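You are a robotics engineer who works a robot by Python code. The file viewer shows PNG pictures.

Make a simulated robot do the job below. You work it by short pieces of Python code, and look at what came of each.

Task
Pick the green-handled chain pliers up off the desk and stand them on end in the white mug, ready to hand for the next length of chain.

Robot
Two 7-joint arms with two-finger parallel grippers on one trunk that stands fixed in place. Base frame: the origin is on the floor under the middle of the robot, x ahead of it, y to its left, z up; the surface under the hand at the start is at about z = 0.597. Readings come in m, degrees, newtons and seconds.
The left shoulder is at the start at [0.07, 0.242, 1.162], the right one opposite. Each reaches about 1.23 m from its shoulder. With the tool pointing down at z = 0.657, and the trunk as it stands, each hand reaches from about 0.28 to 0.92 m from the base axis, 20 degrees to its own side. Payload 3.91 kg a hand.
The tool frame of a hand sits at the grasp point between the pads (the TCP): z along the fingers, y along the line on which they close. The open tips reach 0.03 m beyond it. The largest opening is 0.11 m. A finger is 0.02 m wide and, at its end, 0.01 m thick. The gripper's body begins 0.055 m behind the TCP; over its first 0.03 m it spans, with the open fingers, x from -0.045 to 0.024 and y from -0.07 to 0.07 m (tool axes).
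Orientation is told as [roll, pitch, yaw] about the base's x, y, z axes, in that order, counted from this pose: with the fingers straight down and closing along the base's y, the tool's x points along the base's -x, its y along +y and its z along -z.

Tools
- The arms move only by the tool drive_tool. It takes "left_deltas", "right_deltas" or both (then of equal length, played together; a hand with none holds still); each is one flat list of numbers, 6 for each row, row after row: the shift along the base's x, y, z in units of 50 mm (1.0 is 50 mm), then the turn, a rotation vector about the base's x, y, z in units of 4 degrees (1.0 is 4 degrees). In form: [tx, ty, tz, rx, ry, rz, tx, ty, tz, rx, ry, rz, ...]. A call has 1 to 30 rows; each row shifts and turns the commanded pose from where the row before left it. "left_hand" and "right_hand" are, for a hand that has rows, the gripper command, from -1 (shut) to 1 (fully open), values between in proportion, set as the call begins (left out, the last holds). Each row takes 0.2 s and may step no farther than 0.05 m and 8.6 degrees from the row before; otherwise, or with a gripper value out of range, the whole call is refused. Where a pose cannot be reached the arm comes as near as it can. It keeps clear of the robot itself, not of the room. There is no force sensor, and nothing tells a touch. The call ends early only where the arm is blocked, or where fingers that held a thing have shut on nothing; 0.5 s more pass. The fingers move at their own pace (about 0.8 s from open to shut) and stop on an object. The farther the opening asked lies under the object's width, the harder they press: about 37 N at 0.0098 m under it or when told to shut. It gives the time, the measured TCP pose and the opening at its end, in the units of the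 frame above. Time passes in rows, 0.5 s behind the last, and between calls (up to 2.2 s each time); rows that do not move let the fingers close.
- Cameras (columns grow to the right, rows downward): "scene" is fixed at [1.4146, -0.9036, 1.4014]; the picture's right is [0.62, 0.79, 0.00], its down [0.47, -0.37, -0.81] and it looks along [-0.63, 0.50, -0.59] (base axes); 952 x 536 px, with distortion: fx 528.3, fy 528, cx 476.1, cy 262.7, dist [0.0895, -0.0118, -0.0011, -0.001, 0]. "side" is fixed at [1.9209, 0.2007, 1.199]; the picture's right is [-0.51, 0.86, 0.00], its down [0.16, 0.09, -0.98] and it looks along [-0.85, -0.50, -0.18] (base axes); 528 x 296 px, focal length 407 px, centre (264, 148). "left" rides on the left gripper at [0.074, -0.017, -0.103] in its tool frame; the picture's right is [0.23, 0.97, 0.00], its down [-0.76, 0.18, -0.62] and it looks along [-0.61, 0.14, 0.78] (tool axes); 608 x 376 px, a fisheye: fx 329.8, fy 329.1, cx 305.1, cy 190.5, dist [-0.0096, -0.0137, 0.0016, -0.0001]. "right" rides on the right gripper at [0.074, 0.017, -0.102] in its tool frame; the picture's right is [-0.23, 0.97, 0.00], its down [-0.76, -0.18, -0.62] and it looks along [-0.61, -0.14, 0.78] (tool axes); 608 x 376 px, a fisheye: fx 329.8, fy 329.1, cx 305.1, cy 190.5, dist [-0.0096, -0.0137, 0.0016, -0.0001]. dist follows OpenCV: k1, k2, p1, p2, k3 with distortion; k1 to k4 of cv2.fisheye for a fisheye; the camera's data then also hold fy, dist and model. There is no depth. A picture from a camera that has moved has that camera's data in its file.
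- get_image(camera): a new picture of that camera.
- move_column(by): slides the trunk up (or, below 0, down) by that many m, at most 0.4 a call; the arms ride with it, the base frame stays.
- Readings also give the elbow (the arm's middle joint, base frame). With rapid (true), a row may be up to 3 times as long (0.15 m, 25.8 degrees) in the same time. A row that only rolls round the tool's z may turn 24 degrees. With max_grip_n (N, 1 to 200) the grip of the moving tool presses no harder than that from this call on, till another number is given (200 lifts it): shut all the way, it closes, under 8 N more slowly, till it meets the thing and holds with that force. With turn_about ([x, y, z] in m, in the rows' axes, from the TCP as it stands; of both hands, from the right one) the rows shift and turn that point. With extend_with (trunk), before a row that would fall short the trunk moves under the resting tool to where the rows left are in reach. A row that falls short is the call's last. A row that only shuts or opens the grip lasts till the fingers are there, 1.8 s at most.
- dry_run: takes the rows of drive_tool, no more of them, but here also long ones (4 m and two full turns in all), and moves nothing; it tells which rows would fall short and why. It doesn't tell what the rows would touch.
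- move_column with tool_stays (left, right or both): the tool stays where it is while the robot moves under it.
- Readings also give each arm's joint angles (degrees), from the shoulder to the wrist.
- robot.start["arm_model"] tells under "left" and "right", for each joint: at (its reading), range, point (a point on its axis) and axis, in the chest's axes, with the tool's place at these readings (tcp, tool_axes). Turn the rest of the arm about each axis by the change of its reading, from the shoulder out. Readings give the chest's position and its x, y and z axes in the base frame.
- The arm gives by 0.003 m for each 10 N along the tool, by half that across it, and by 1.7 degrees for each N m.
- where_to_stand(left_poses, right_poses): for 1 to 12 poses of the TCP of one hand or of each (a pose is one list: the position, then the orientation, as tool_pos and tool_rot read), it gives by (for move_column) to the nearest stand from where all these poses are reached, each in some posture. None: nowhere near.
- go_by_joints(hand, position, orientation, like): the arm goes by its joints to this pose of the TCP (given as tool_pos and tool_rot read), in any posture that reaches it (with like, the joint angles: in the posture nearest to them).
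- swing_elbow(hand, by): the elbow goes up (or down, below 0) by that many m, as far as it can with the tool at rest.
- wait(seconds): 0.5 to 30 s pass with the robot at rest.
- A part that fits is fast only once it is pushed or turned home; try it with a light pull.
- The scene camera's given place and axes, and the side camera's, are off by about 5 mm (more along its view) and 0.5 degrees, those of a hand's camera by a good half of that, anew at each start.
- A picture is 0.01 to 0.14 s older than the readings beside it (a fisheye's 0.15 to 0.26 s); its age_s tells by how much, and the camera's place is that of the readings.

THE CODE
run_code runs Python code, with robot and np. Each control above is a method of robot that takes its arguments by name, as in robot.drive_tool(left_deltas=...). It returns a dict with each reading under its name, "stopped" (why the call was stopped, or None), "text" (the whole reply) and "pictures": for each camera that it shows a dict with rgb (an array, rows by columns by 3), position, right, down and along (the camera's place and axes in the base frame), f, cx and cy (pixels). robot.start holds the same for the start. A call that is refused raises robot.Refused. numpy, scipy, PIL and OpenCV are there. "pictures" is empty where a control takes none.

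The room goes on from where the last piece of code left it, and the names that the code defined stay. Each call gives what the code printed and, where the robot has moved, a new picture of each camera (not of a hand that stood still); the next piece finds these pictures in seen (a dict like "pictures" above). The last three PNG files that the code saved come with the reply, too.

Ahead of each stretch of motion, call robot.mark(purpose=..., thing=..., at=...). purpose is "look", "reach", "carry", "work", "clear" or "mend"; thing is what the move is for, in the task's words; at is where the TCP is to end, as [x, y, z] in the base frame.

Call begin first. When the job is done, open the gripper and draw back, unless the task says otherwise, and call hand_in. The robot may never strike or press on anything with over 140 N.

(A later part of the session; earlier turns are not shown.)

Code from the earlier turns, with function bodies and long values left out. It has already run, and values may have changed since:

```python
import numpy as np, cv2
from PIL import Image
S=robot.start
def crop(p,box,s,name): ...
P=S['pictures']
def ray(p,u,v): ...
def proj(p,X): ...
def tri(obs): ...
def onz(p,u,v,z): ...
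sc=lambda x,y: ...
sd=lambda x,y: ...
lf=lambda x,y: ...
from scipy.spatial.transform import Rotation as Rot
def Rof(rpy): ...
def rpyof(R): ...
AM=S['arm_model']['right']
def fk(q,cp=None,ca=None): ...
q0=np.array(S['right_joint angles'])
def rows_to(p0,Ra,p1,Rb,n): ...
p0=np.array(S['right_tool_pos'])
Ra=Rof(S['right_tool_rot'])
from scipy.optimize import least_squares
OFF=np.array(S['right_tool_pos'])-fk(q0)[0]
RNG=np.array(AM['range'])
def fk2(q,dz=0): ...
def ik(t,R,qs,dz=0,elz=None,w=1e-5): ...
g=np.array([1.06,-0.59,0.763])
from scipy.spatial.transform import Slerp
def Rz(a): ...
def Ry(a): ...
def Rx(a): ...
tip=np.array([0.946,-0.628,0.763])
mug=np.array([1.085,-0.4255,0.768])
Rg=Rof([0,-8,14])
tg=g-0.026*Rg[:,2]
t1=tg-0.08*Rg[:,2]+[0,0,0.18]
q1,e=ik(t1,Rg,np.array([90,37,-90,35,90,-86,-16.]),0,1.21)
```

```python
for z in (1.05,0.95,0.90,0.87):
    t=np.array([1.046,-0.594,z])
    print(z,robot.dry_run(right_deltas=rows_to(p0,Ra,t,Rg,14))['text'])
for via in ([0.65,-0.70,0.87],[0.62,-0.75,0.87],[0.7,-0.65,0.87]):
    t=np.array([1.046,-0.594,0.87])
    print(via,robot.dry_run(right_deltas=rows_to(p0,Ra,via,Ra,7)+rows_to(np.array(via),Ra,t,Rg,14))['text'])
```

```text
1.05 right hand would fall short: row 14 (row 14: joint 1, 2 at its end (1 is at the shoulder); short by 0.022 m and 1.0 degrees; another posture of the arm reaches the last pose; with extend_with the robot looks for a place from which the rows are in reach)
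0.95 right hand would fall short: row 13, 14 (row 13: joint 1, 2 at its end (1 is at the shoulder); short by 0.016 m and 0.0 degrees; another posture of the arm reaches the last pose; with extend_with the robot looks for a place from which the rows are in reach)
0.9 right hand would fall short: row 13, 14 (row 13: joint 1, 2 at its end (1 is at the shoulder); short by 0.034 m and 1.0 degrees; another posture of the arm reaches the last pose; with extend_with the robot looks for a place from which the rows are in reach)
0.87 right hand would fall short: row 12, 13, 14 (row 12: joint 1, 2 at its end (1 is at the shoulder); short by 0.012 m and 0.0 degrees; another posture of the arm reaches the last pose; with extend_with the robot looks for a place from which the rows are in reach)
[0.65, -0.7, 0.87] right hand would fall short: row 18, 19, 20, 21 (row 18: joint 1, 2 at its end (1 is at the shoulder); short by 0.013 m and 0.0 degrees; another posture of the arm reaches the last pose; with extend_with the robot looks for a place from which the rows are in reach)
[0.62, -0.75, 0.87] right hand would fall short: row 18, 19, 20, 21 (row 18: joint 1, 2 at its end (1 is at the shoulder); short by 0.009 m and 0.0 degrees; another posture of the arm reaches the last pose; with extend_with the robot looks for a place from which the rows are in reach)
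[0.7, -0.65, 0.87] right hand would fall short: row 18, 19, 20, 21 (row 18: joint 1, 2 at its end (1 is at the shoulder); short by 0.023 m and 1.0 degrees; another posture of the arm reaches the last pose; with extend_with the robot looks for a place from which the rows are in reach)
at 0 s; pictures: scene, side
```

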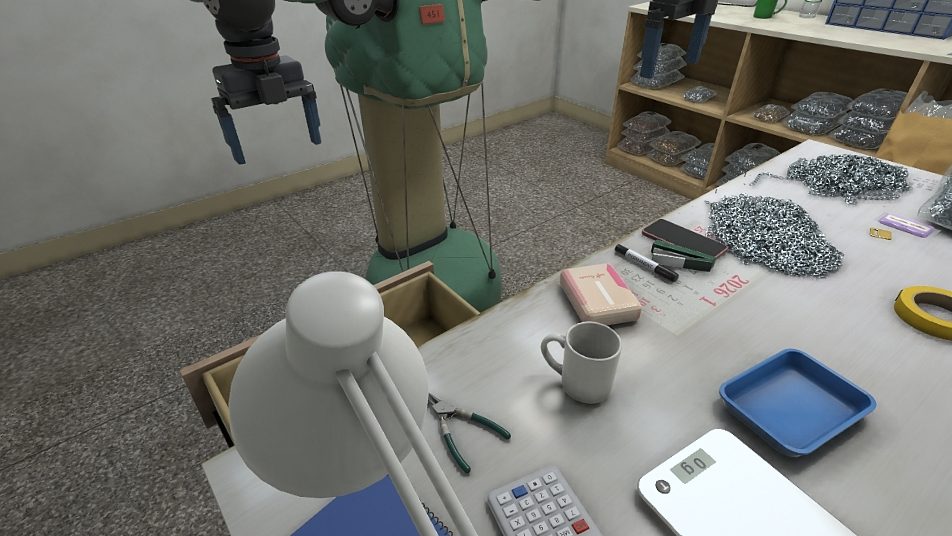

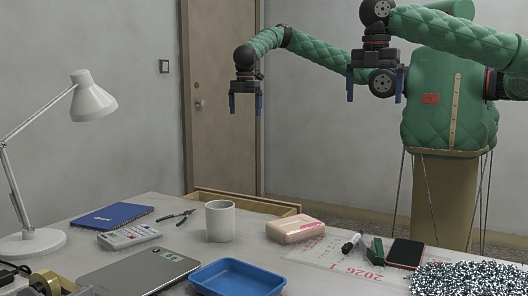

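```python
robot.mark(purpose="reach",thing="green-handled chain pliers",at=[float(x) for x in tg])
try:
    r=robot.go_by_joints(hand="right",position=[float(x) for x in t1],orientation=[0,-8,14],like=[float(x) for x in q1])
    print(r['text'])
except robot.Refused as e: print('refused',e)
```

```text
time_s: 7.1
left_tool_pos: [0.8945, -0.0782, 1.1565]
left_tool_rot: [0.2, 0.2, -0.1]
left_width: 0.11
left_joint angles: [94.1, 11.8, -74.0, 71.0, -92.2, 106.8, -120.7]
left_elbow: [0.6082, 0.3187, 1.2143]
right_tool_pos: [1.0482, -0.5952, 1.0446]
right_tool_rot: [-0.1, -7.7, 14.2]
right_width: 0.1099
right_joint angles: [95.9, 39.1, -91.8, 38.6, 93.2, -86.5, -14.7]
right_elbow: [0.5119, -0.5556, 1.2088]
trunk travel left (down, up): [-0.607, 0.333]
chest position: [0.0152, -0.0046, 1.1621]
chest axes: [[0.9999, 0.0001, -0.0124], [0.0, 1.0, 0.0035], [0.0124, -0.0035, 0.9999]]
at 7 s; pictures: scene, right, side
```

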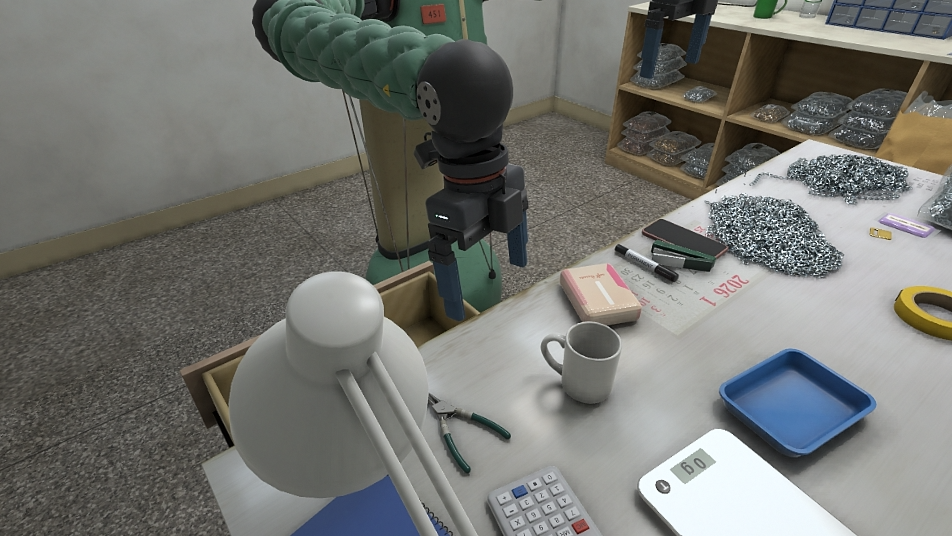

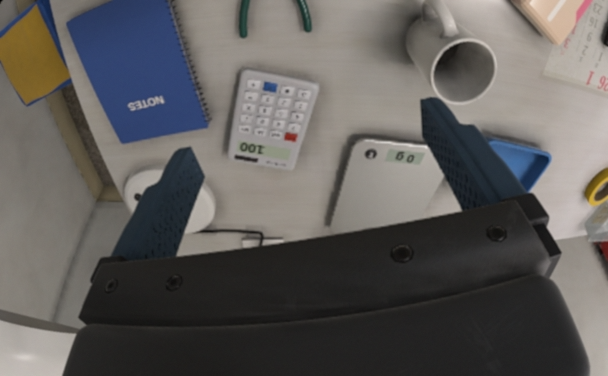

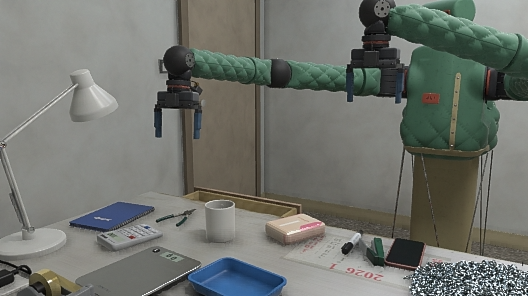

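```python
V1=dict(seen); r1=r
r2=robot.move_column(by=-0.18); print(r2['text'])
```

```text
time_s: 10.0
left_tool_pos: [0.8941, -0.0781, 0.9793]
left_tool_rot: [0.1, 0.1, -0.1]
left_width: 0.11
left_joint angles: [94.3, 11.7, -74.0, 70.6, -92.2, 106.9, -121.0]
left_elbow: [0.6032, 0.3164, 1.0335]
right_tool_pos: [1.0465, -0.5945, 0.8671]
right_tool_rot: [-0.1, -7.8, 14.2]
right_width: 0.1099
right_joint angles: [96.3, 38.8, -93.0, 37.9, 94.1, -86.3, -15.1]
right_elbow: [0.5104, -0.5508, 1.0274]
trunk travel left (down, up): [-0.427, 0.513]
chest position: [0.012, -0.0026, 0.9814]
chest axes: [[0.9999, 0.0, -0.0119], [0.0001, 1.0, 0.0033], [0.0119, -0.0033, 0.9999]]
at 10 s; pictures: scene, right, left, side
```

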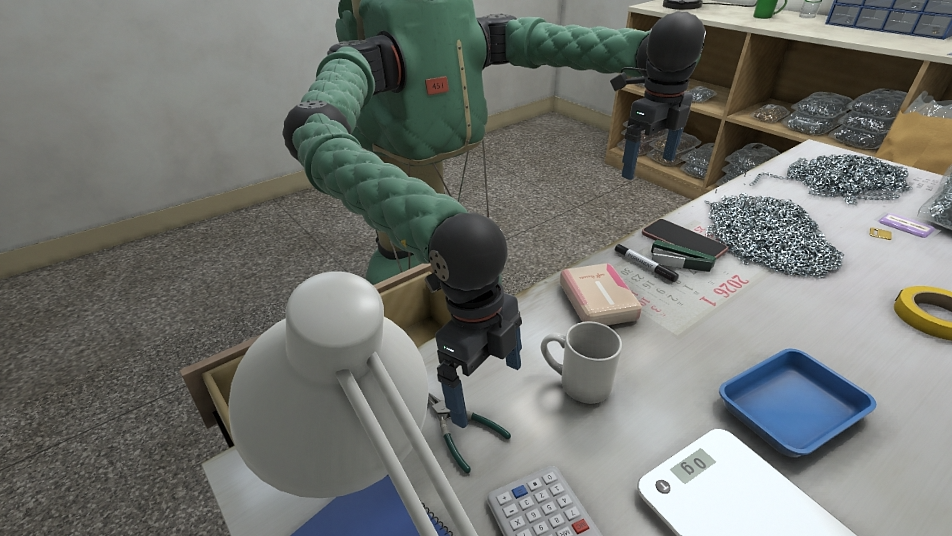

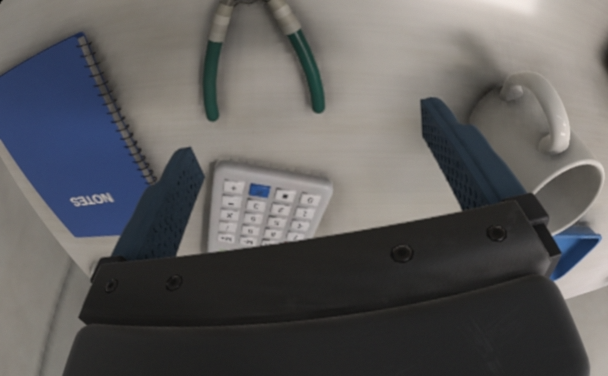

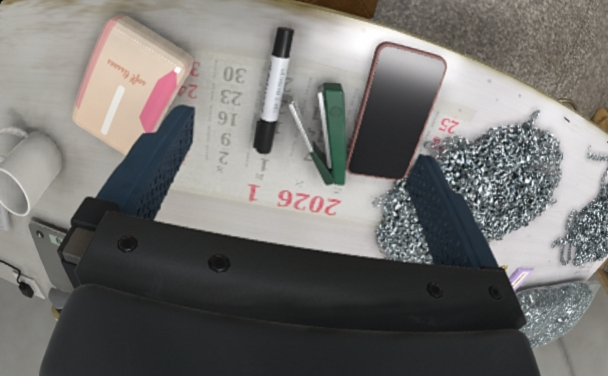

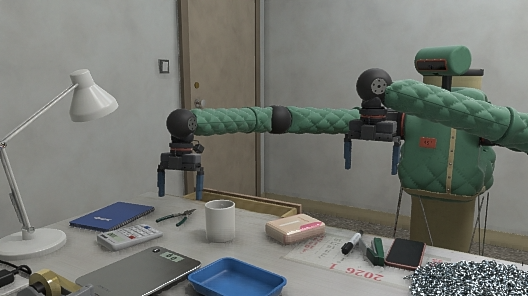

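```python
V2=dict(seen)
def avg(cam,n=6):
    ps=[robot.get_image(camera=cam)['pictures'][cam] for _ in range(n)]
    p=dict(ps[-1]);p['rgb']=np.mean([x['rgb'] for x in ps],0).round().astype(np.uint8);return p
print(V2['right']['position'],V1['right']['position'])
crop(V2['right'],(160,0,460,260),4,'a.png')
crop(V2['scene'],(400,300,660,536),5,'b.png')
crop(V1['right'],(210,0,510,180),4,'c.png')
```

```text
[ 0.96  -0.6    0.958] [ 0.96  -0.602  1.138]
at 10 s; pictures: a.png, b.png, c.png
```

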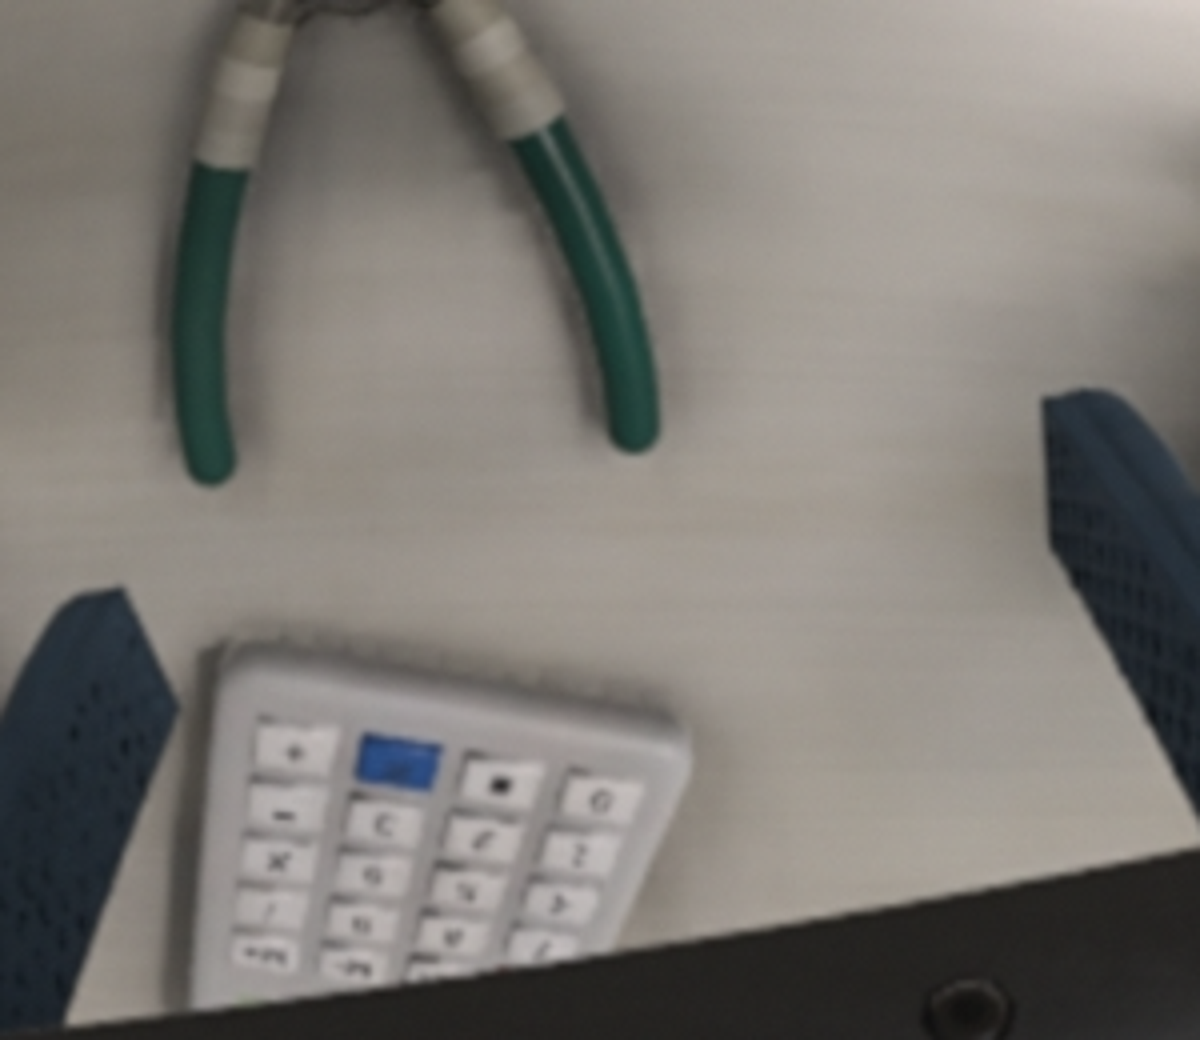

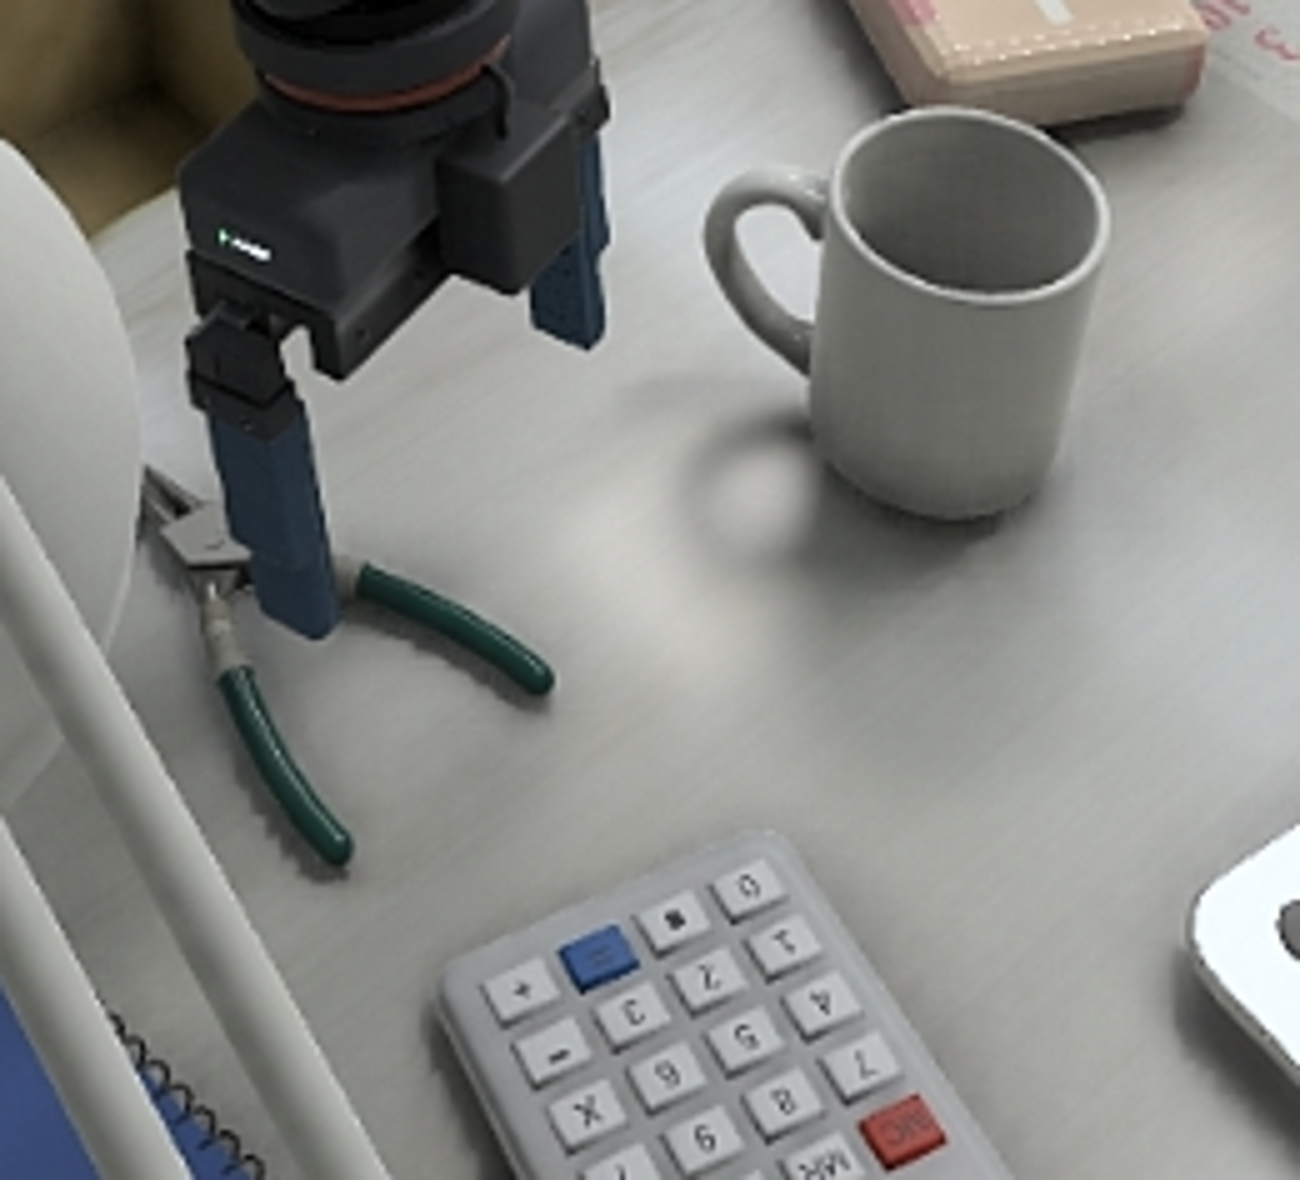

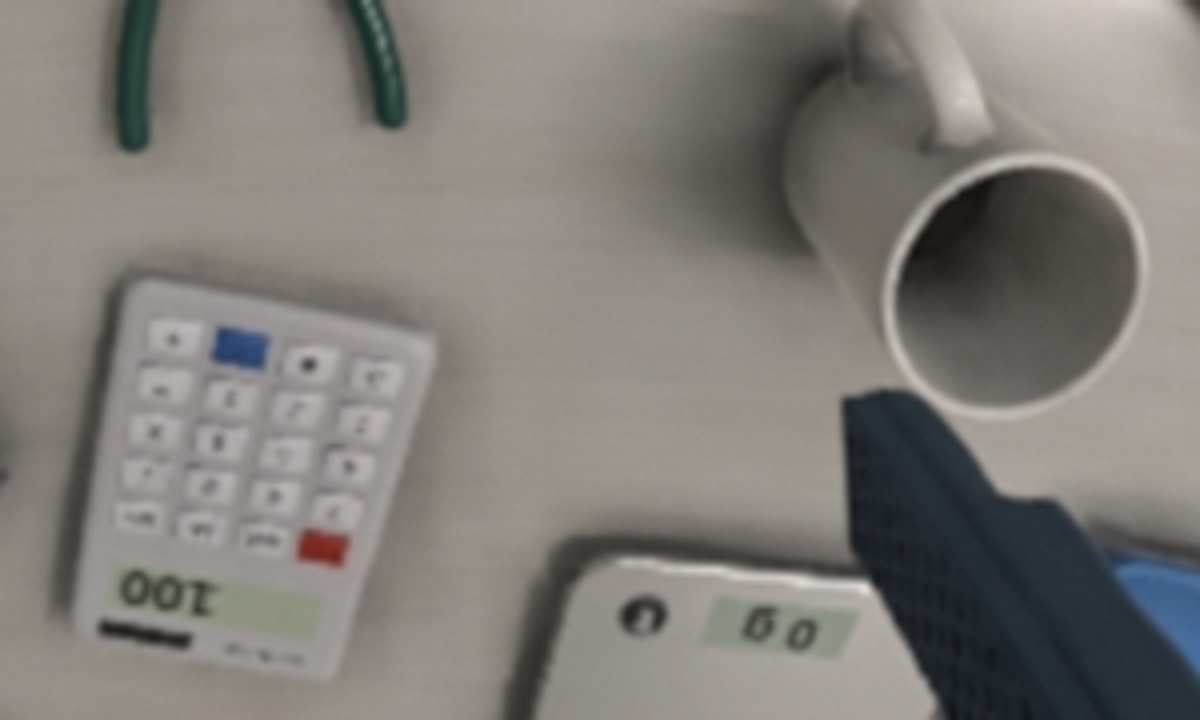

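```python
def tipcorners(r,side):
    R=Rof(r[side+'_tool_rot']);t=np.array(r[side+'_tool_pos']);w=r[side+'_width']/2
    return {(sx,sy,k):t+R@[sx*0.01,sy*(w+k*0.01),0.03] for sx in(1,-1) for sy in(1,-1) for k in(0,1)}
def overlay(p,box,s,pts,name=None,lines=()):
    im=Image.fromarray(p['rgb']).crop(box); im=np.array(im.resize((im.width*s,im.height*s),Image.BICUBIC))
    f=lambda X:((proj(p,np.array(X))+.5-np.array(box[:2]))*s)
    if len(pts):
        for u,v in f(pts): cv2.circle(im,(int(round(u)),int(round(v))),2,(255,0,0),-1)
    for L in lines: cv2.polylines(im,[f(L).round().astype(np.int32)],False,(255,255,0),1,cv2.LINE_AA)
    if name: Image.fromarray(im).save(name)
    return im
overlay(V1['scene'],(430,230,540,330),10,list(tipcorners(r1,'right').values()),'a.png')
overlay(V2['side'],(140,170,250,255),10,list(tipcorners(r2,'right').values()),'b.png')
a=overlay(V2['right'],(155,130,225,200),10,list(tipcorners(r2,'right').values()))
b=overlay(V2['right'],(400,85,470,155),10,list(tipcorners(r2,'right').values()))
Image.fromarray(np.hstack([a,b])).save('c.png')
for k,X in tipcorners(r2,'right').items(): print(k,proj(V2['right'],X),proj(V2['scene'],X),proj(V2['side'],X))
```

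```text
(1, 1, 0) [[423.434  94.771]] [[507.824 362.441]] [[199.777 198.47 ]]
(1, 1, 1) [[443.892  91.8  ]] [[511.79  358.369]] [[202.907 198.766]]
(1, -1, 0) [[191.413 143.2  ]] [[459.266 412.493]] [[166.31  195.305]]
(1, -1, 1) [[174.106 147.905]] [[454.329 417.602]] [[163.346 195.025]]
(-1, 1, 0) [[425.388 133.005]] [[519.419 367.548]] [[196.811 199.571]]
(-1, 1, 1) [[444.619 129.792]] [[523.347 363.37 ]] [[199.985 199.874]]
(-1, -1, 0) [[206.954 175.724]] [[471.262 418.992]] [[162.884 196.328]]
(-1, -1, 1) [[190.196 179.47 ]] [[466.359 424.252]] [[159.881 196.041]]
at 10 s; pictures: a.png, b.png, c.png
```

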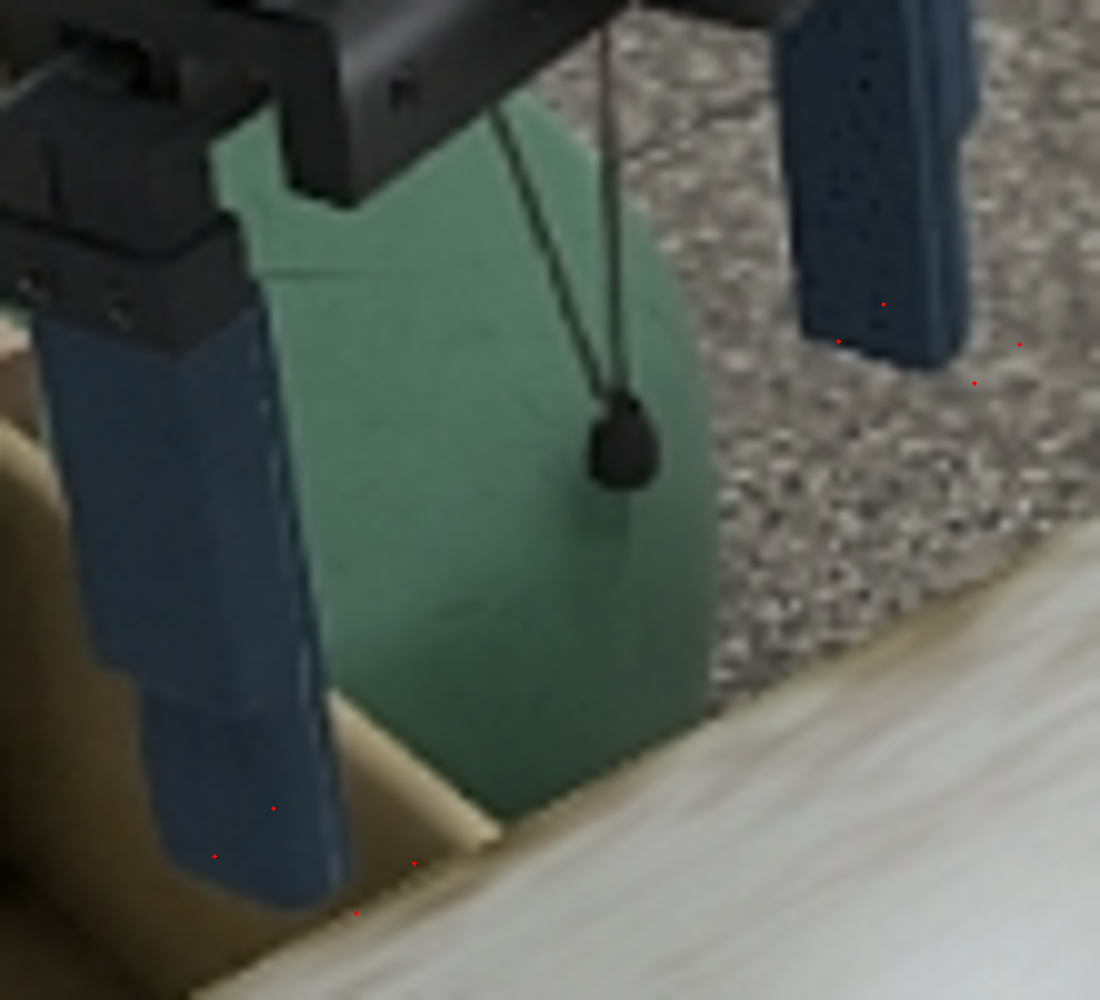

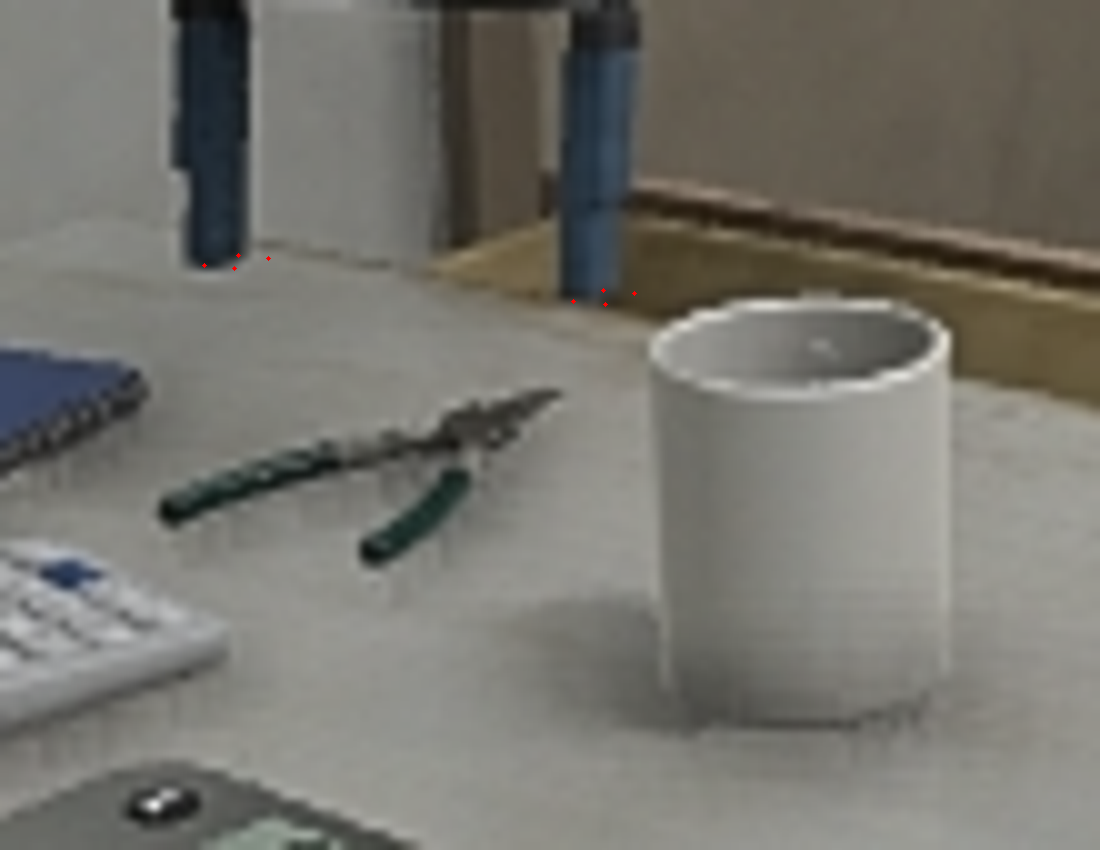

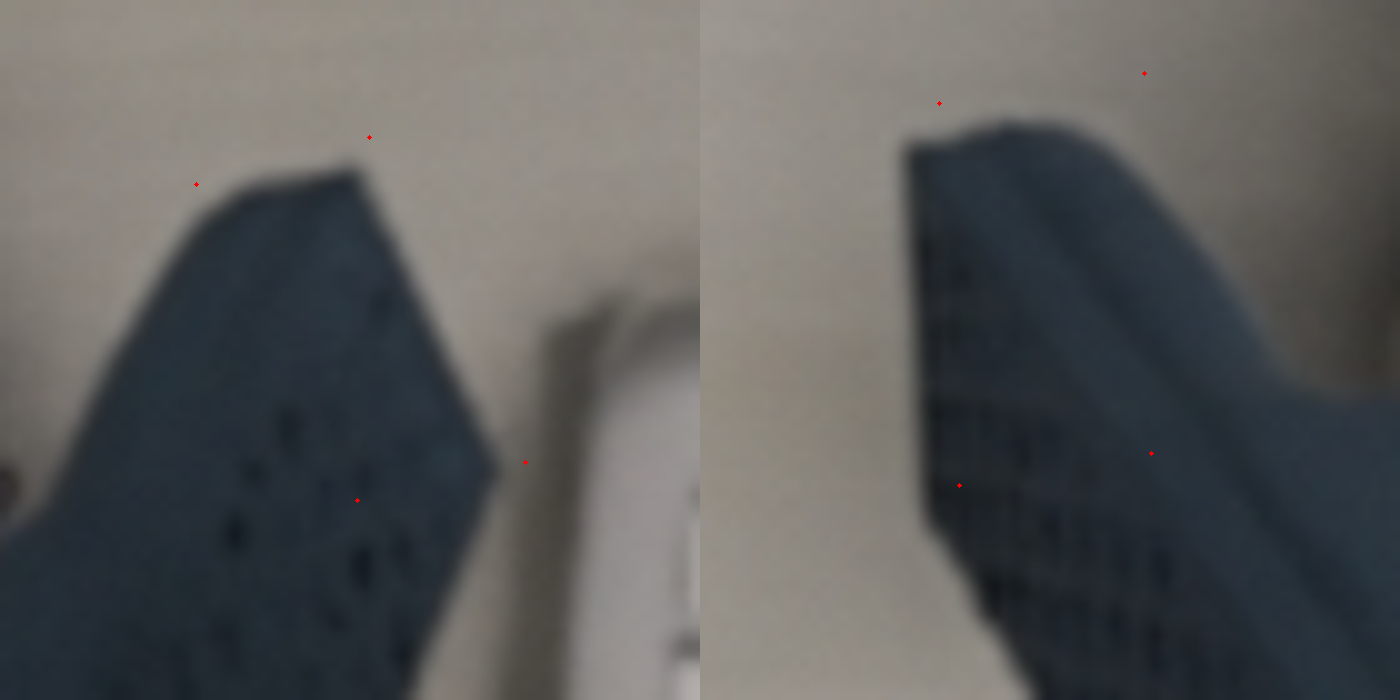

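```python
views={'sc':('scene',P['scene']),'sd':('side',P['side']),'l0':('left',P['left']),'l2':('left',V2['left']),'r0':('right',P['right']),'r1':('right',V1['right']),'r2':('right',V2['right'])}
def C(v,ox,oy,s): return lambda x,y,sg=0.6:(v,ox+x/s-.5,oy+y/s-.5,sg)
osc=C('sc',400,300,5);osd=C('sd',140,170,10);ol0=C('l0',0,10,6);or2=C('r2',160,0,4);or1=C('r1',210,0,4);or0=C('r0',300,170,8)
pts={
'Aend':[osc(338,851),osd(172,512),ol0(107,503),or2(210,466),or1(133,138)],
'Bend':[osc(540,682),osd(373,551),ol0(240,502),or2(634,431),or1(392,113)],
'Ags':[osc(235,677,1),osd(335,456,1.5),ol0(104,362,1),or2(222,163,1.5)],
'Bgs':[osc(364,580,1),osd(459,478,1.5),ol0(190,346,1),or2(538,126,1.5)],
'piv':[osc(215,540,1.5),osd(478,424,1.5),ol0(130,245,1.5)],
'tip':[osd(556,393,1),ol0(123,118,1),or0(487,415,1)],
'blue':[osc(601,954),osd(70,570,1),ol0(174,686,1),or2(399,766),or1(239,349)],
'dot':[osc(676,918),or2(500,785),or1(309,364),ol0(212,708,1)],
'zero':[osc(750,886),or2(600,801),or1(376,379),ol0(254,726,1)],
'plus':[osc(521,989),or2(295,752),or1(173,339)],
'red':[osc(906,1128),or1(322,549),ol0(253,878,1)],
}
def tp(r,side,v): return np.array(r[side+'_tool_pos'])+Rof(r[side+'_tool_rot'])@np.array(v)
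h=0.0095
known=[(tp(r2,'right',[h,-.055,.03]),('r2',190.2,146.0,.7)),(tp(r2,'right',[-h,-.055,.03]),('r2',204.5,176.5,.7)),
(tp(r2,'right',[h,.055,.03]),('r2',419.8,98.7,.7)),(tp(r2,'right',[-h,.055,.03]),('r2',421.8,136.5,.7)),
(tp(r1,'right',[h,.055,.03]),('sc',509.8,263.0,.8)),(tp(r1,'right',[-h,.055,.03]),('sc',522.7,266.8,.8)),(tp(r1,'right',[-h,-.055,.03]),('sc',465.2,316.0,1.2)),
(tp(r2,'right',[h,.055,.03]),('sc',506.1,364.7,.7)),(tp(r2,'right',[-h,.055,.03]),('sc',517.1,369.7,.7)),(tp(r2,'right',[-h,-.055,.03]),('sc',467.5,422.5,1.2)),
(tp(r2,'right',[0,-.06,.03]),('sd',161.2,195.9,.5)),(tp(r2,'right',[0,.06,.03]),('sd',198.5,199.2,.5)),
(tp(S,'right',[0,-.06,.03]),('sd',210+134/6-.5,10+622/6-.5,.6)),(tp(S,'right',[0,.06,.03]),('sd',210+291/6-.5,10+633/6-.5,.6)),
(tp(S,'left',[0,-.06,.03]),('sd',210+840/6-.5,10+550/6-.5,.6)),(tp(S,'left',[0,.06,.03]),('sd',210+1128/6-.5,10+559/6-.5,.6)),
(tp(S,'right',[-h,-.055,.03]),('sc',190+334/6-.5,980/6-.5,1)),(tp(S,'right',[h,.055,.03]),('sc',190+728/6-.5,848/6-.5,1)),
(tp(S,'left',[h,.055,.03]),('sc',620+522/8-.5,500/8-.5,1)),(tp(S,'left',[-h,.055,.03]),('sc',620+606/8-.5,512/8-.5,1)),
]
cams=['scene','side','left','right']
def adj(p,d):
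    B=np.stack([p['right'],p['down'],p['along']],1);B2=B@Rot.from_rotvec(d[3:]).as_matrix()
    q=dict(p);q['position']=np.array(p['position'])+B@d[:3];q['right'],q['down'],q['along']=B2.T;return q
def bundle():
    names=list(pts)
    x0=np.concatenate([np.zeros(24)]+[tri([(views[o[0]][1],o[1],o[2]) for o in pts[n]])[0] for n in names])
    sig=np.array([[.004,.004,.008]+[.007]*3]*2+[[.0025,.0025,.004]+[.004]*3]*2).ravel()
    def f(x):
        vs={k:adj(p,x[6*cams.index(c):6*cams.index(c)+6]) for k,(c,p) in views.items()}
        r=list(x[:24]/sig)
        for i,n in enumerate(names):
            for v,u,w,s in pts[n]: r+=list((proj(vs[v],x[24+3*i:27+3*i])[0]-[u,w])/s)
        for X,(v,u,w,s) in known: r+=list((proj(vs[v],X)[0]-[u,w])/s)
        return np.array(r)
    s=least_squares(f,x0,loss='soft_l1',x_scale=0.005)
    cov=np.linalg.inv(s.jac.T@s.jac);sd_=np.sqrt(np.diag(cov))
    print('rms',np.sqrt(np.mean(s.fun**2)),np.abs(s.fun).max())
    D={c:s.x[6*i:6*i+6] for i,c in enumerate(cams)}
    for c in cams: print(c,D[c][:3]*1000,np.degrees(D[c][3:]))
    X={n:s.x[24+3*i:27+3*i] for i,n in enumerate(names)}
    for i,n in enumerate(names): print(n,X[n]*1000,sd_[24+3*i:27+3*i]*1000)
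    return D,X
D,X=bundle()
cal=lambda c,p:adj(p,D[c])
```

```text
rms 0.6188991165260437 3.5023017909268237
scene [5.898 7.913 9.082] [ 0.724 -0.043  0.441]
side [ 0.925  1.377 -1.175] [0.057 0.22  0.037]
left [ 0.224 -1.12  -2.537] [ 0.072 -0.051  0.086]
right [-1.069 -1.008 -1.905] [-0.071  0.803  0.102]
Aend [1084.596 -655.858  764.003] [0.655 0.533 0.886]
Bend [1078.806 -580.977  764.166] [0.661 0.467 0.932]
Ags [1026.809 -646.301  765.953] [0.932 0.873 1.585]
Bgs [1022.66  -598.146  765.055] [0.914 0.812 1.659]
piv [ 984.912 -624.307  766.498] [2.166 2.054 2.605]
tip [ 940.977 -625.004  763.935] [2.099 2.043 2.291]
blue [1152.311 -625.656  773.639] [0.785 0.59  0.828]
dot [1157.372 -604.864  774.55 ] [0.807 0.559 0.851]
zero [1162.692 -584.046  774.512] [0.826 0.582 0.86 ]
plus [1147.481 -646.552  774.042] [0.829 0.614 0.856]
red [1228.546 -600.318  777.317] [0.93  0.894 1.275]
at 10 s; pictures: none, as the robot has not moved
```

```python
pr=cal('right',V2['right']); im=pr['rgb'].astype(float)
msk=(im[...,1]-im[...,0]>10)&(im[...,0]<85)
for nm,(a,b) in dict(A=(195,230),B=(280,335)).items():
    L=[]
    for v in range(44,112,6):
        us=np.nonzero(msk[v,a:b])[0]+a
        if len(us): 
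            e0,e1=onz(pr,us.min()-.5,v,0.7645),onz(pr,us.max()+.5,v,0.7645);L.append((e0+e1)/2)
            print(nm,v,L[-1]*1000,round(np.linalg.norm(e0-e1)*1000,1))
    L=np.array(L);cf=np.polyfit(L[:,0]-1.06,L[:,1],2);print(cf,np.degrees(np.arctan(cf[1])))
    globals()['cf'+nm]=cf
# mug rim (middle of the lip)
rim={'sc':[osc(833,180),osc(950,110),osc(1102,222),osc(985,298),osc(880,262),osc(1050,140),osc(870,125),osc(1070,280)],
'r1':[or1(888,310),or1(1030,159),or1(1144,265),or1(1000,414),or1(930,205),or1(1110,190),or1(1100,365)],
'l0':[ol0(341,640),ol0(415,561),ol0(546,720),ol0(475,805)],
'sd':[osd(652,350),osd(800,303),osd(948,345),osd(800,394)]}
def fr(x):
    r=[]
    for v,L in rim.items():
        p=cal(*views[v]); th=np.linspace(0,2*np.pi,1500)
        c=proj(p,np.stack([x[0]+x[3]*np.cos(th),x[1]+x[3]*np.sin(th),x[2]+0*th],1))
        for o in L: r.append(cv2.pointPolygonTest(c.astype(np.float32),(o[1],o[2]),True))
    return r
s=least_squares(fr,[1.082,-0.423,0.855,0.039],diff_step=2e-4,x_scale=0.002);M=s.x;print(M*1000,s.fun)
def circ(c,r,z): 
    th=np.linspace(0,2*np.pi,80);return np.stack([c[0]+r*np.cos(th),c[1]+r*np.sin(th),z+0*th],1)
Ls=[circ(M,M[3],M[2]),circ(M,0.035,0.7595),circ(M,M[3]+.002,0.768)]
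overlay(cal('scene',V2['scene']),(530,310,640,420),8,[],'a.png',Ls)
overlay(cal('side',V2['side']),(190,190,250,250),14,[],'b.png',Ls)
_=overlay(pr,(440,40,608,250),5,[],'c.png',Ls)
```

```text
A 44 [1029.85 -647.4   764.5 ] 8.2
A 50 [1033.95 -648.5   764.5 ] 8.4
A 56 [1038.1 -649.6  764.5] 8.4
A 62 [1042.3 -650.7  764.5] 8.6
A 68 [1046.6  -651.55  764.5 ] 7.9
A 74 [1051.   -652.45  764.5 ] 8.7
A 80 [1055.4  -653.65  764.5 ] 8.9
A 86 [1060.  -654.3  764.5] 9.0
A 92 [1064.65 -654.55  764.5 ] 8.3
A 98 [1069.4 -655.2  764.5] 8.4
A 104 [1074.25 -655.15  764.5 ] 8.5
A 110 [1079.25 -655.15  764.5 ] 8.7
[ 3.332 -0.127 -0.654] -7.249534280667723
B 44 [1031.75 -593.9   764.5 ] 9.8
B 50 [1035.85 -592.25  764.5 ] 9.3
B 56 [1040.05 -590.3   764.5 ] 9.4
B 62 [1044.25 -588.9   764.5 ] 9.4
B 68 [1048.55 -587.5   764.5 ] 9.6
B 74 [1052.9 -585.7  764.5] 9.0
B 80 [1057.35 -584.85  764.5 ] 9.1
B 86 [1061.85 -583.35  764.5 ] 9.3
B 92 [1066.45 -582.15  764.5 ] 8.7
B 98 [1071.2 -581.2  764.5] 8.8
B 104 [1076.05 -580.95  764.5 ] 8.9
B 110 [1080.95 -580.4   764.5 ] 7.0
[-3.811  0.252 -0.584] 14.153730683230656
[1081.468 -423.715  854.129   38.083] [-0.102 -0.306  0.588 -0.031  0.2   -0.18  -0.8   -0.236  0.082 -0.073 -0.263  0.28  -0.253  0.264  0.715  0.731  1.036 -0.29  -1.013 -0.594  0.146 -0.345 -0.261]
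at 10 s; pictures: a.png, b.png, c.png
```

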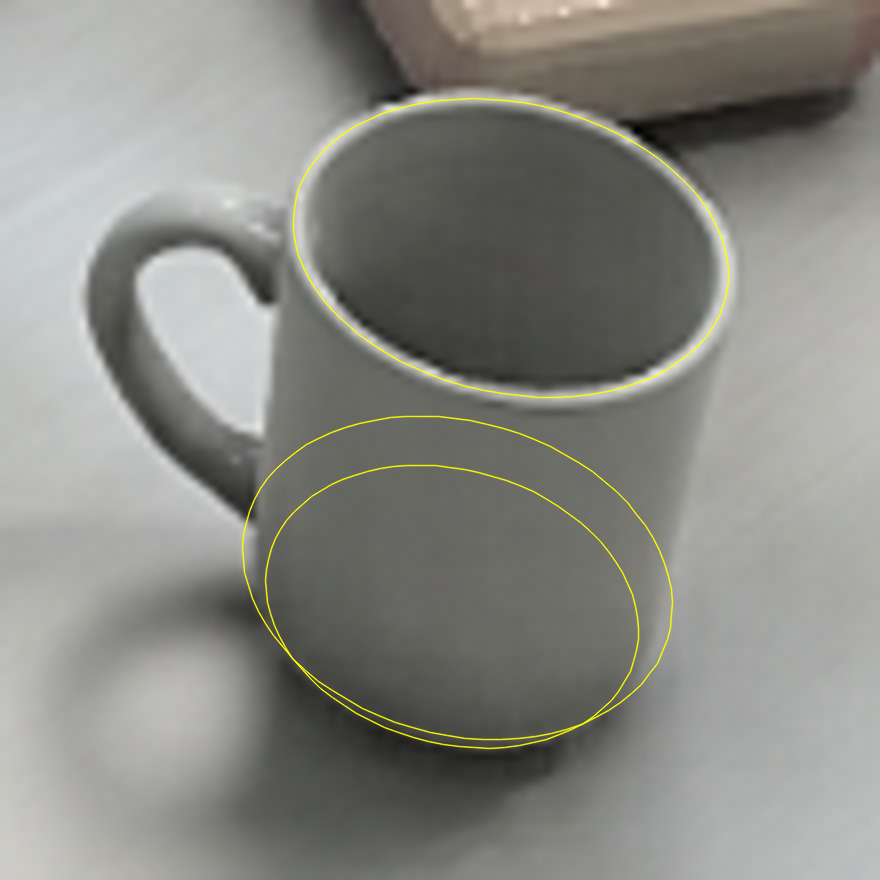

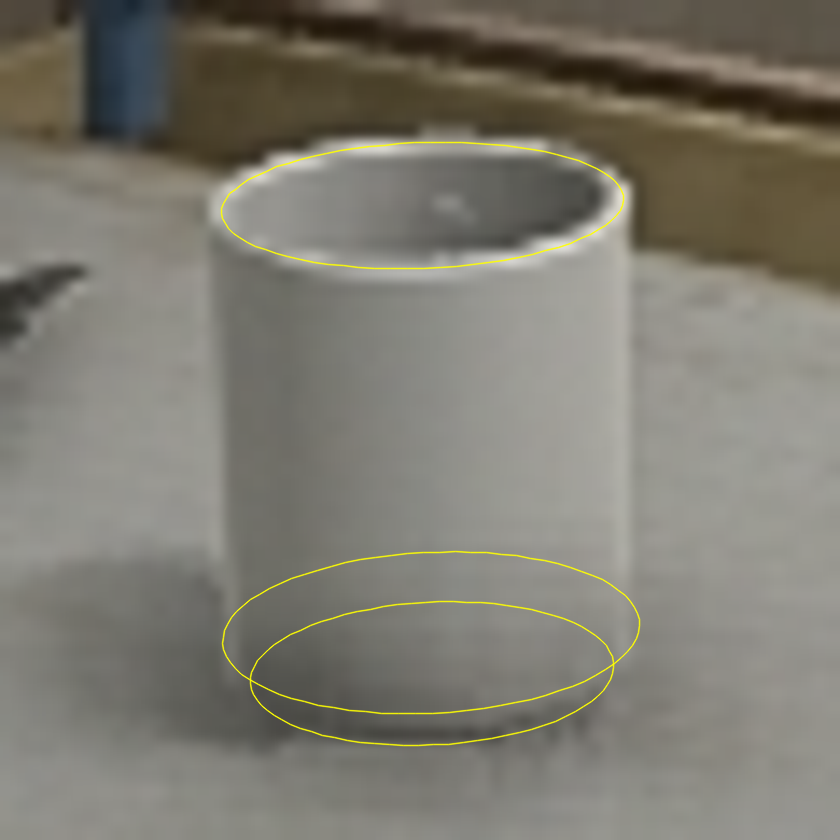

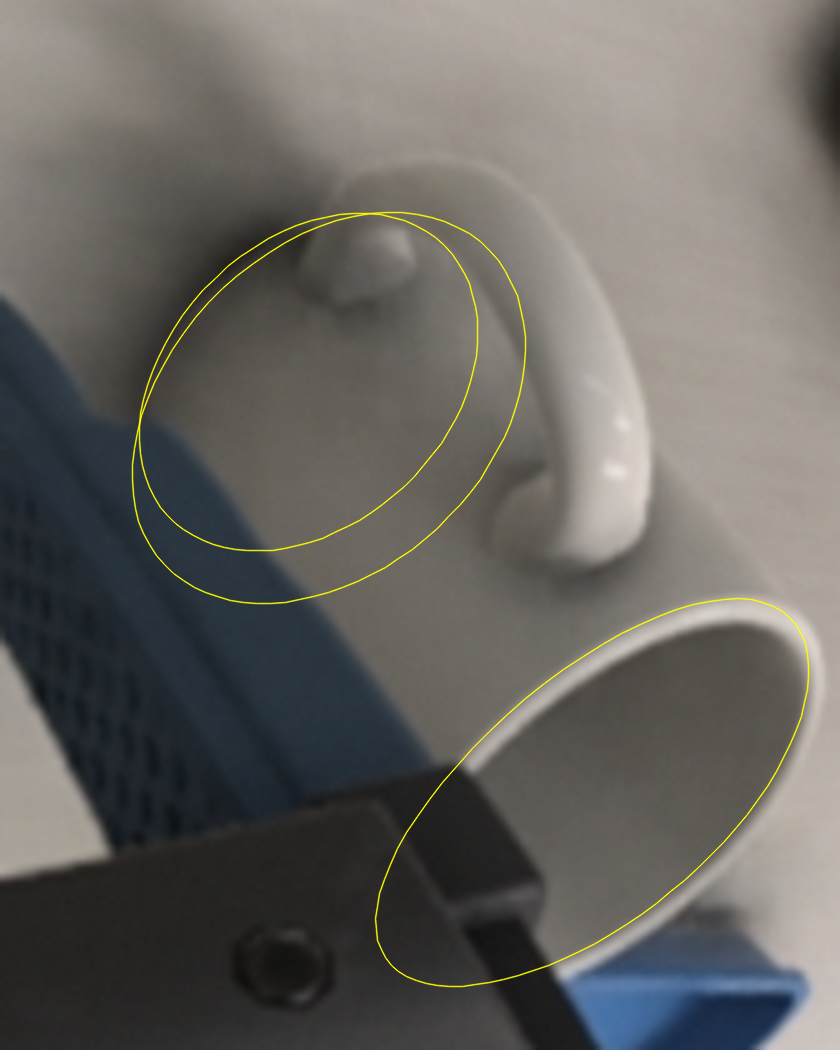

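```python
def pose(r): return np.array(r['right_tool_pos']),Rof(r['right_tool_rot'])
def rows_from(poses):
    out=[]
    for (a,A),(b,B) in zip(poses[:-1],poses[1:]):
        out+=list((b-a)/0.05)+list(np.degrees(Rot.from_matrix(B@A.T).as_rotvec())/4)
    return [float(x) for x in out]
def line(a,A,b,B,n,ease=True):
    sl=Slerp([0,1],Rot.from_matrix([A,B]));ss=np.linspace(0,1,n+1)
    if ease: ss=ss*ss*(3-2*ss)
    return [(a+(b-a)*s,sl(s).as_matrix()) for s in ss]
a,A=pose(r2)
mugc=np.array([1.082,-0.4235,0.768])
for lean in (2,4,6):
    Rg=Rof([0,-lean,13.5]); tg=np.array([1.062,-0.5834,0.7612])-0.03*Rg[:,2]
    tipT=Rg.T@(X['tip']-tg)
    Rf=Ry(-90+lean)@Rz(-2.5)@Rg; tf=mugc-Rf@tipT
    ps=line(a,A,tg,Rg,4,False)+line(tg,Rg,tg+[-0.01,0,0.06],Rg,2,False)[1:]+line(tg+[-0.01,0,0.06],Rg,tf+[0,0,.12],Rf,16,False)[1:]+line(tf+[0,0,.12],Rf,tf,Rf,4,False)[1:]
    print(lean,tg,tf,robot.dry_run(right_deltas=rows_from(ps))['text'])
```

```text
2 [ 1.061 -0.584  0.791] [ 1.059 -0.387  0.891] every row is in reach
4 [ 1.06  -0.584  0.791] [ 1.063 -0.388  0.89 ] every row is in reach
6 [ 1.059 -0.584  0.791] [ 1.068 -0.388  0.89 ] every row is in reach
at 10 s; pictures: scene, side
```

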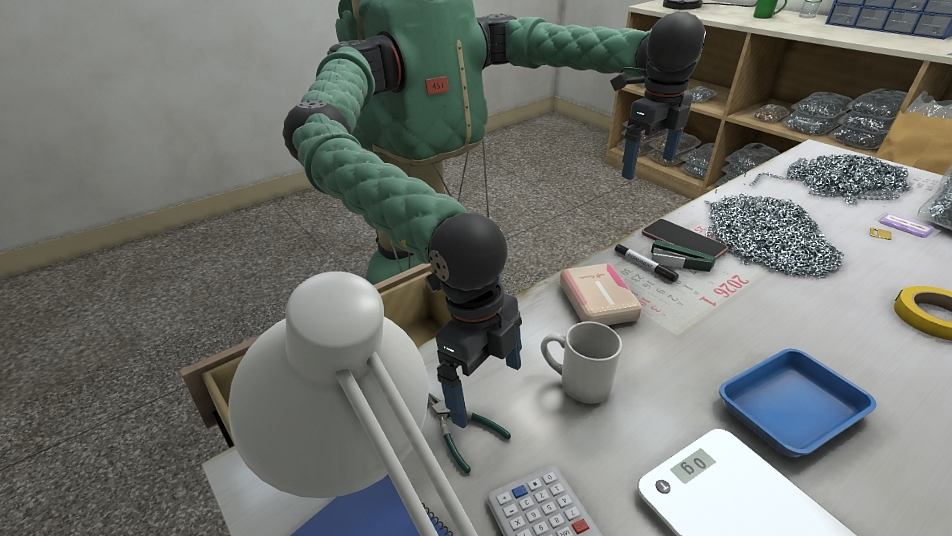

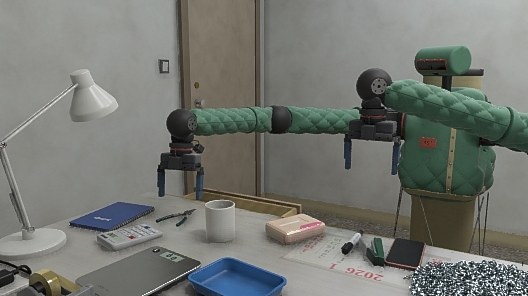

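```python
Rg=Rof([0,-3,13.5]); tg=np.array([1.062,-0.5834,0.7612])-0.03*Rg[:,2]
robot.mark(purpose="reach",thing="green-handled chain pliers",at=[float(x) for x in tg])
r3=robot.drive_tool(right_deltas=rows_from(line(a,A,tg+[0,0,0.006],Rg,7)),right_hand=-0.38)
print(r3['text'])
```

```text
time_s: 11.8
left_tool_pos: [0.8958, -0.0777, 0.9768]
left_tool_rot: [0.1, 0.2, -0.1]
left_width: 0.11
left_joint angles: [94.2, 11.7, -74.0, 70.6, -92.2, 106.9, -120.9]
left_elbow: [0.6032, 0.3164, 1.0335]
right_tool_pos: [1.0615, -0.5834, 0.7961]
right_tool_rot: [0.3, -3.1, 13.3]
right_width: 0.0338
right_joint angles: [91.6, 32.8, -92.1, 28.0, 92.9, -87.1, -18.1]
right_elbow: [0.5475, -0.506, 0.9946]
right joints allow a turn about the tool's z of: [190.0, -150.0]
trunk travel left (down, up): [-0.427, 0.513]
chest position: [0.0124, -0.0041, 0.9822]
chest axes: [[0.9999, 0.0, -0.0126], [0.0, 1.0, 0.0031], [0.0126, -0.0031, 0.9999]]
at 12 s; pictures: scene, right, side
```

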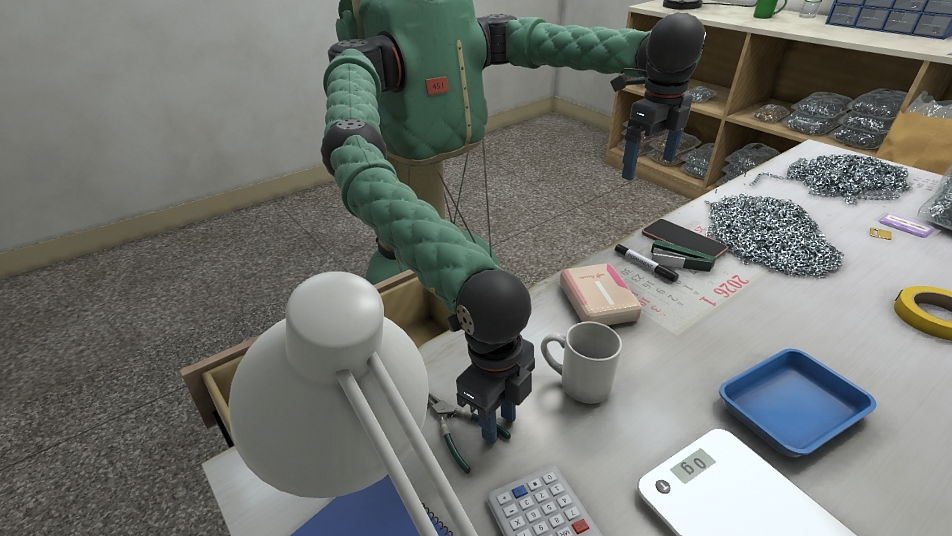

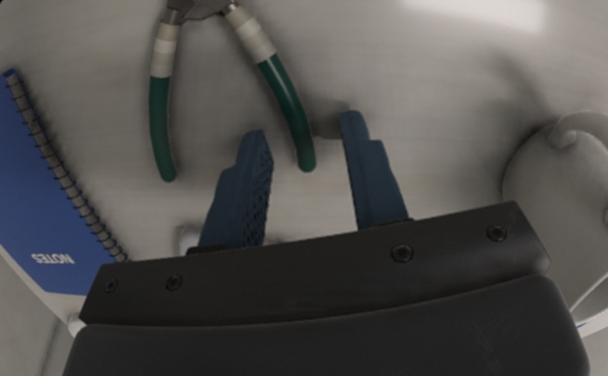

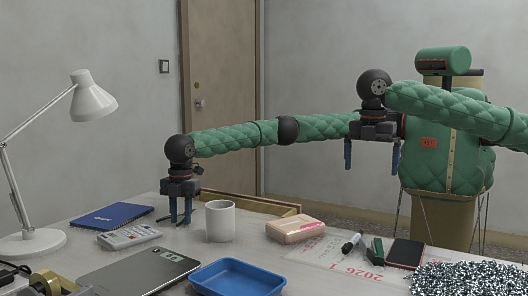

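```python
V3=dict(seen)
w=r3['right_width']/2
cs=[tp(r3,'right',[sx*h,sy*w,.03]) for sx in(1,-1) for sy in(1,-1)]+[X[k] for k in('Aend','Bend','Ags','Bgs','piv','tip')]
overlay(cal('right',V3['right']),(130,0,390,200),5,cs,'a.png')
overlay(cal('scene',V3['scene']),(420,385,530,480),10,cs,'b.png')
_=overlay(cal('side',V3['side']),(145,195,210,235),16,cs,'c.png')
```

```text
at 12 s; pictures: a.png, b.png, c.png
```

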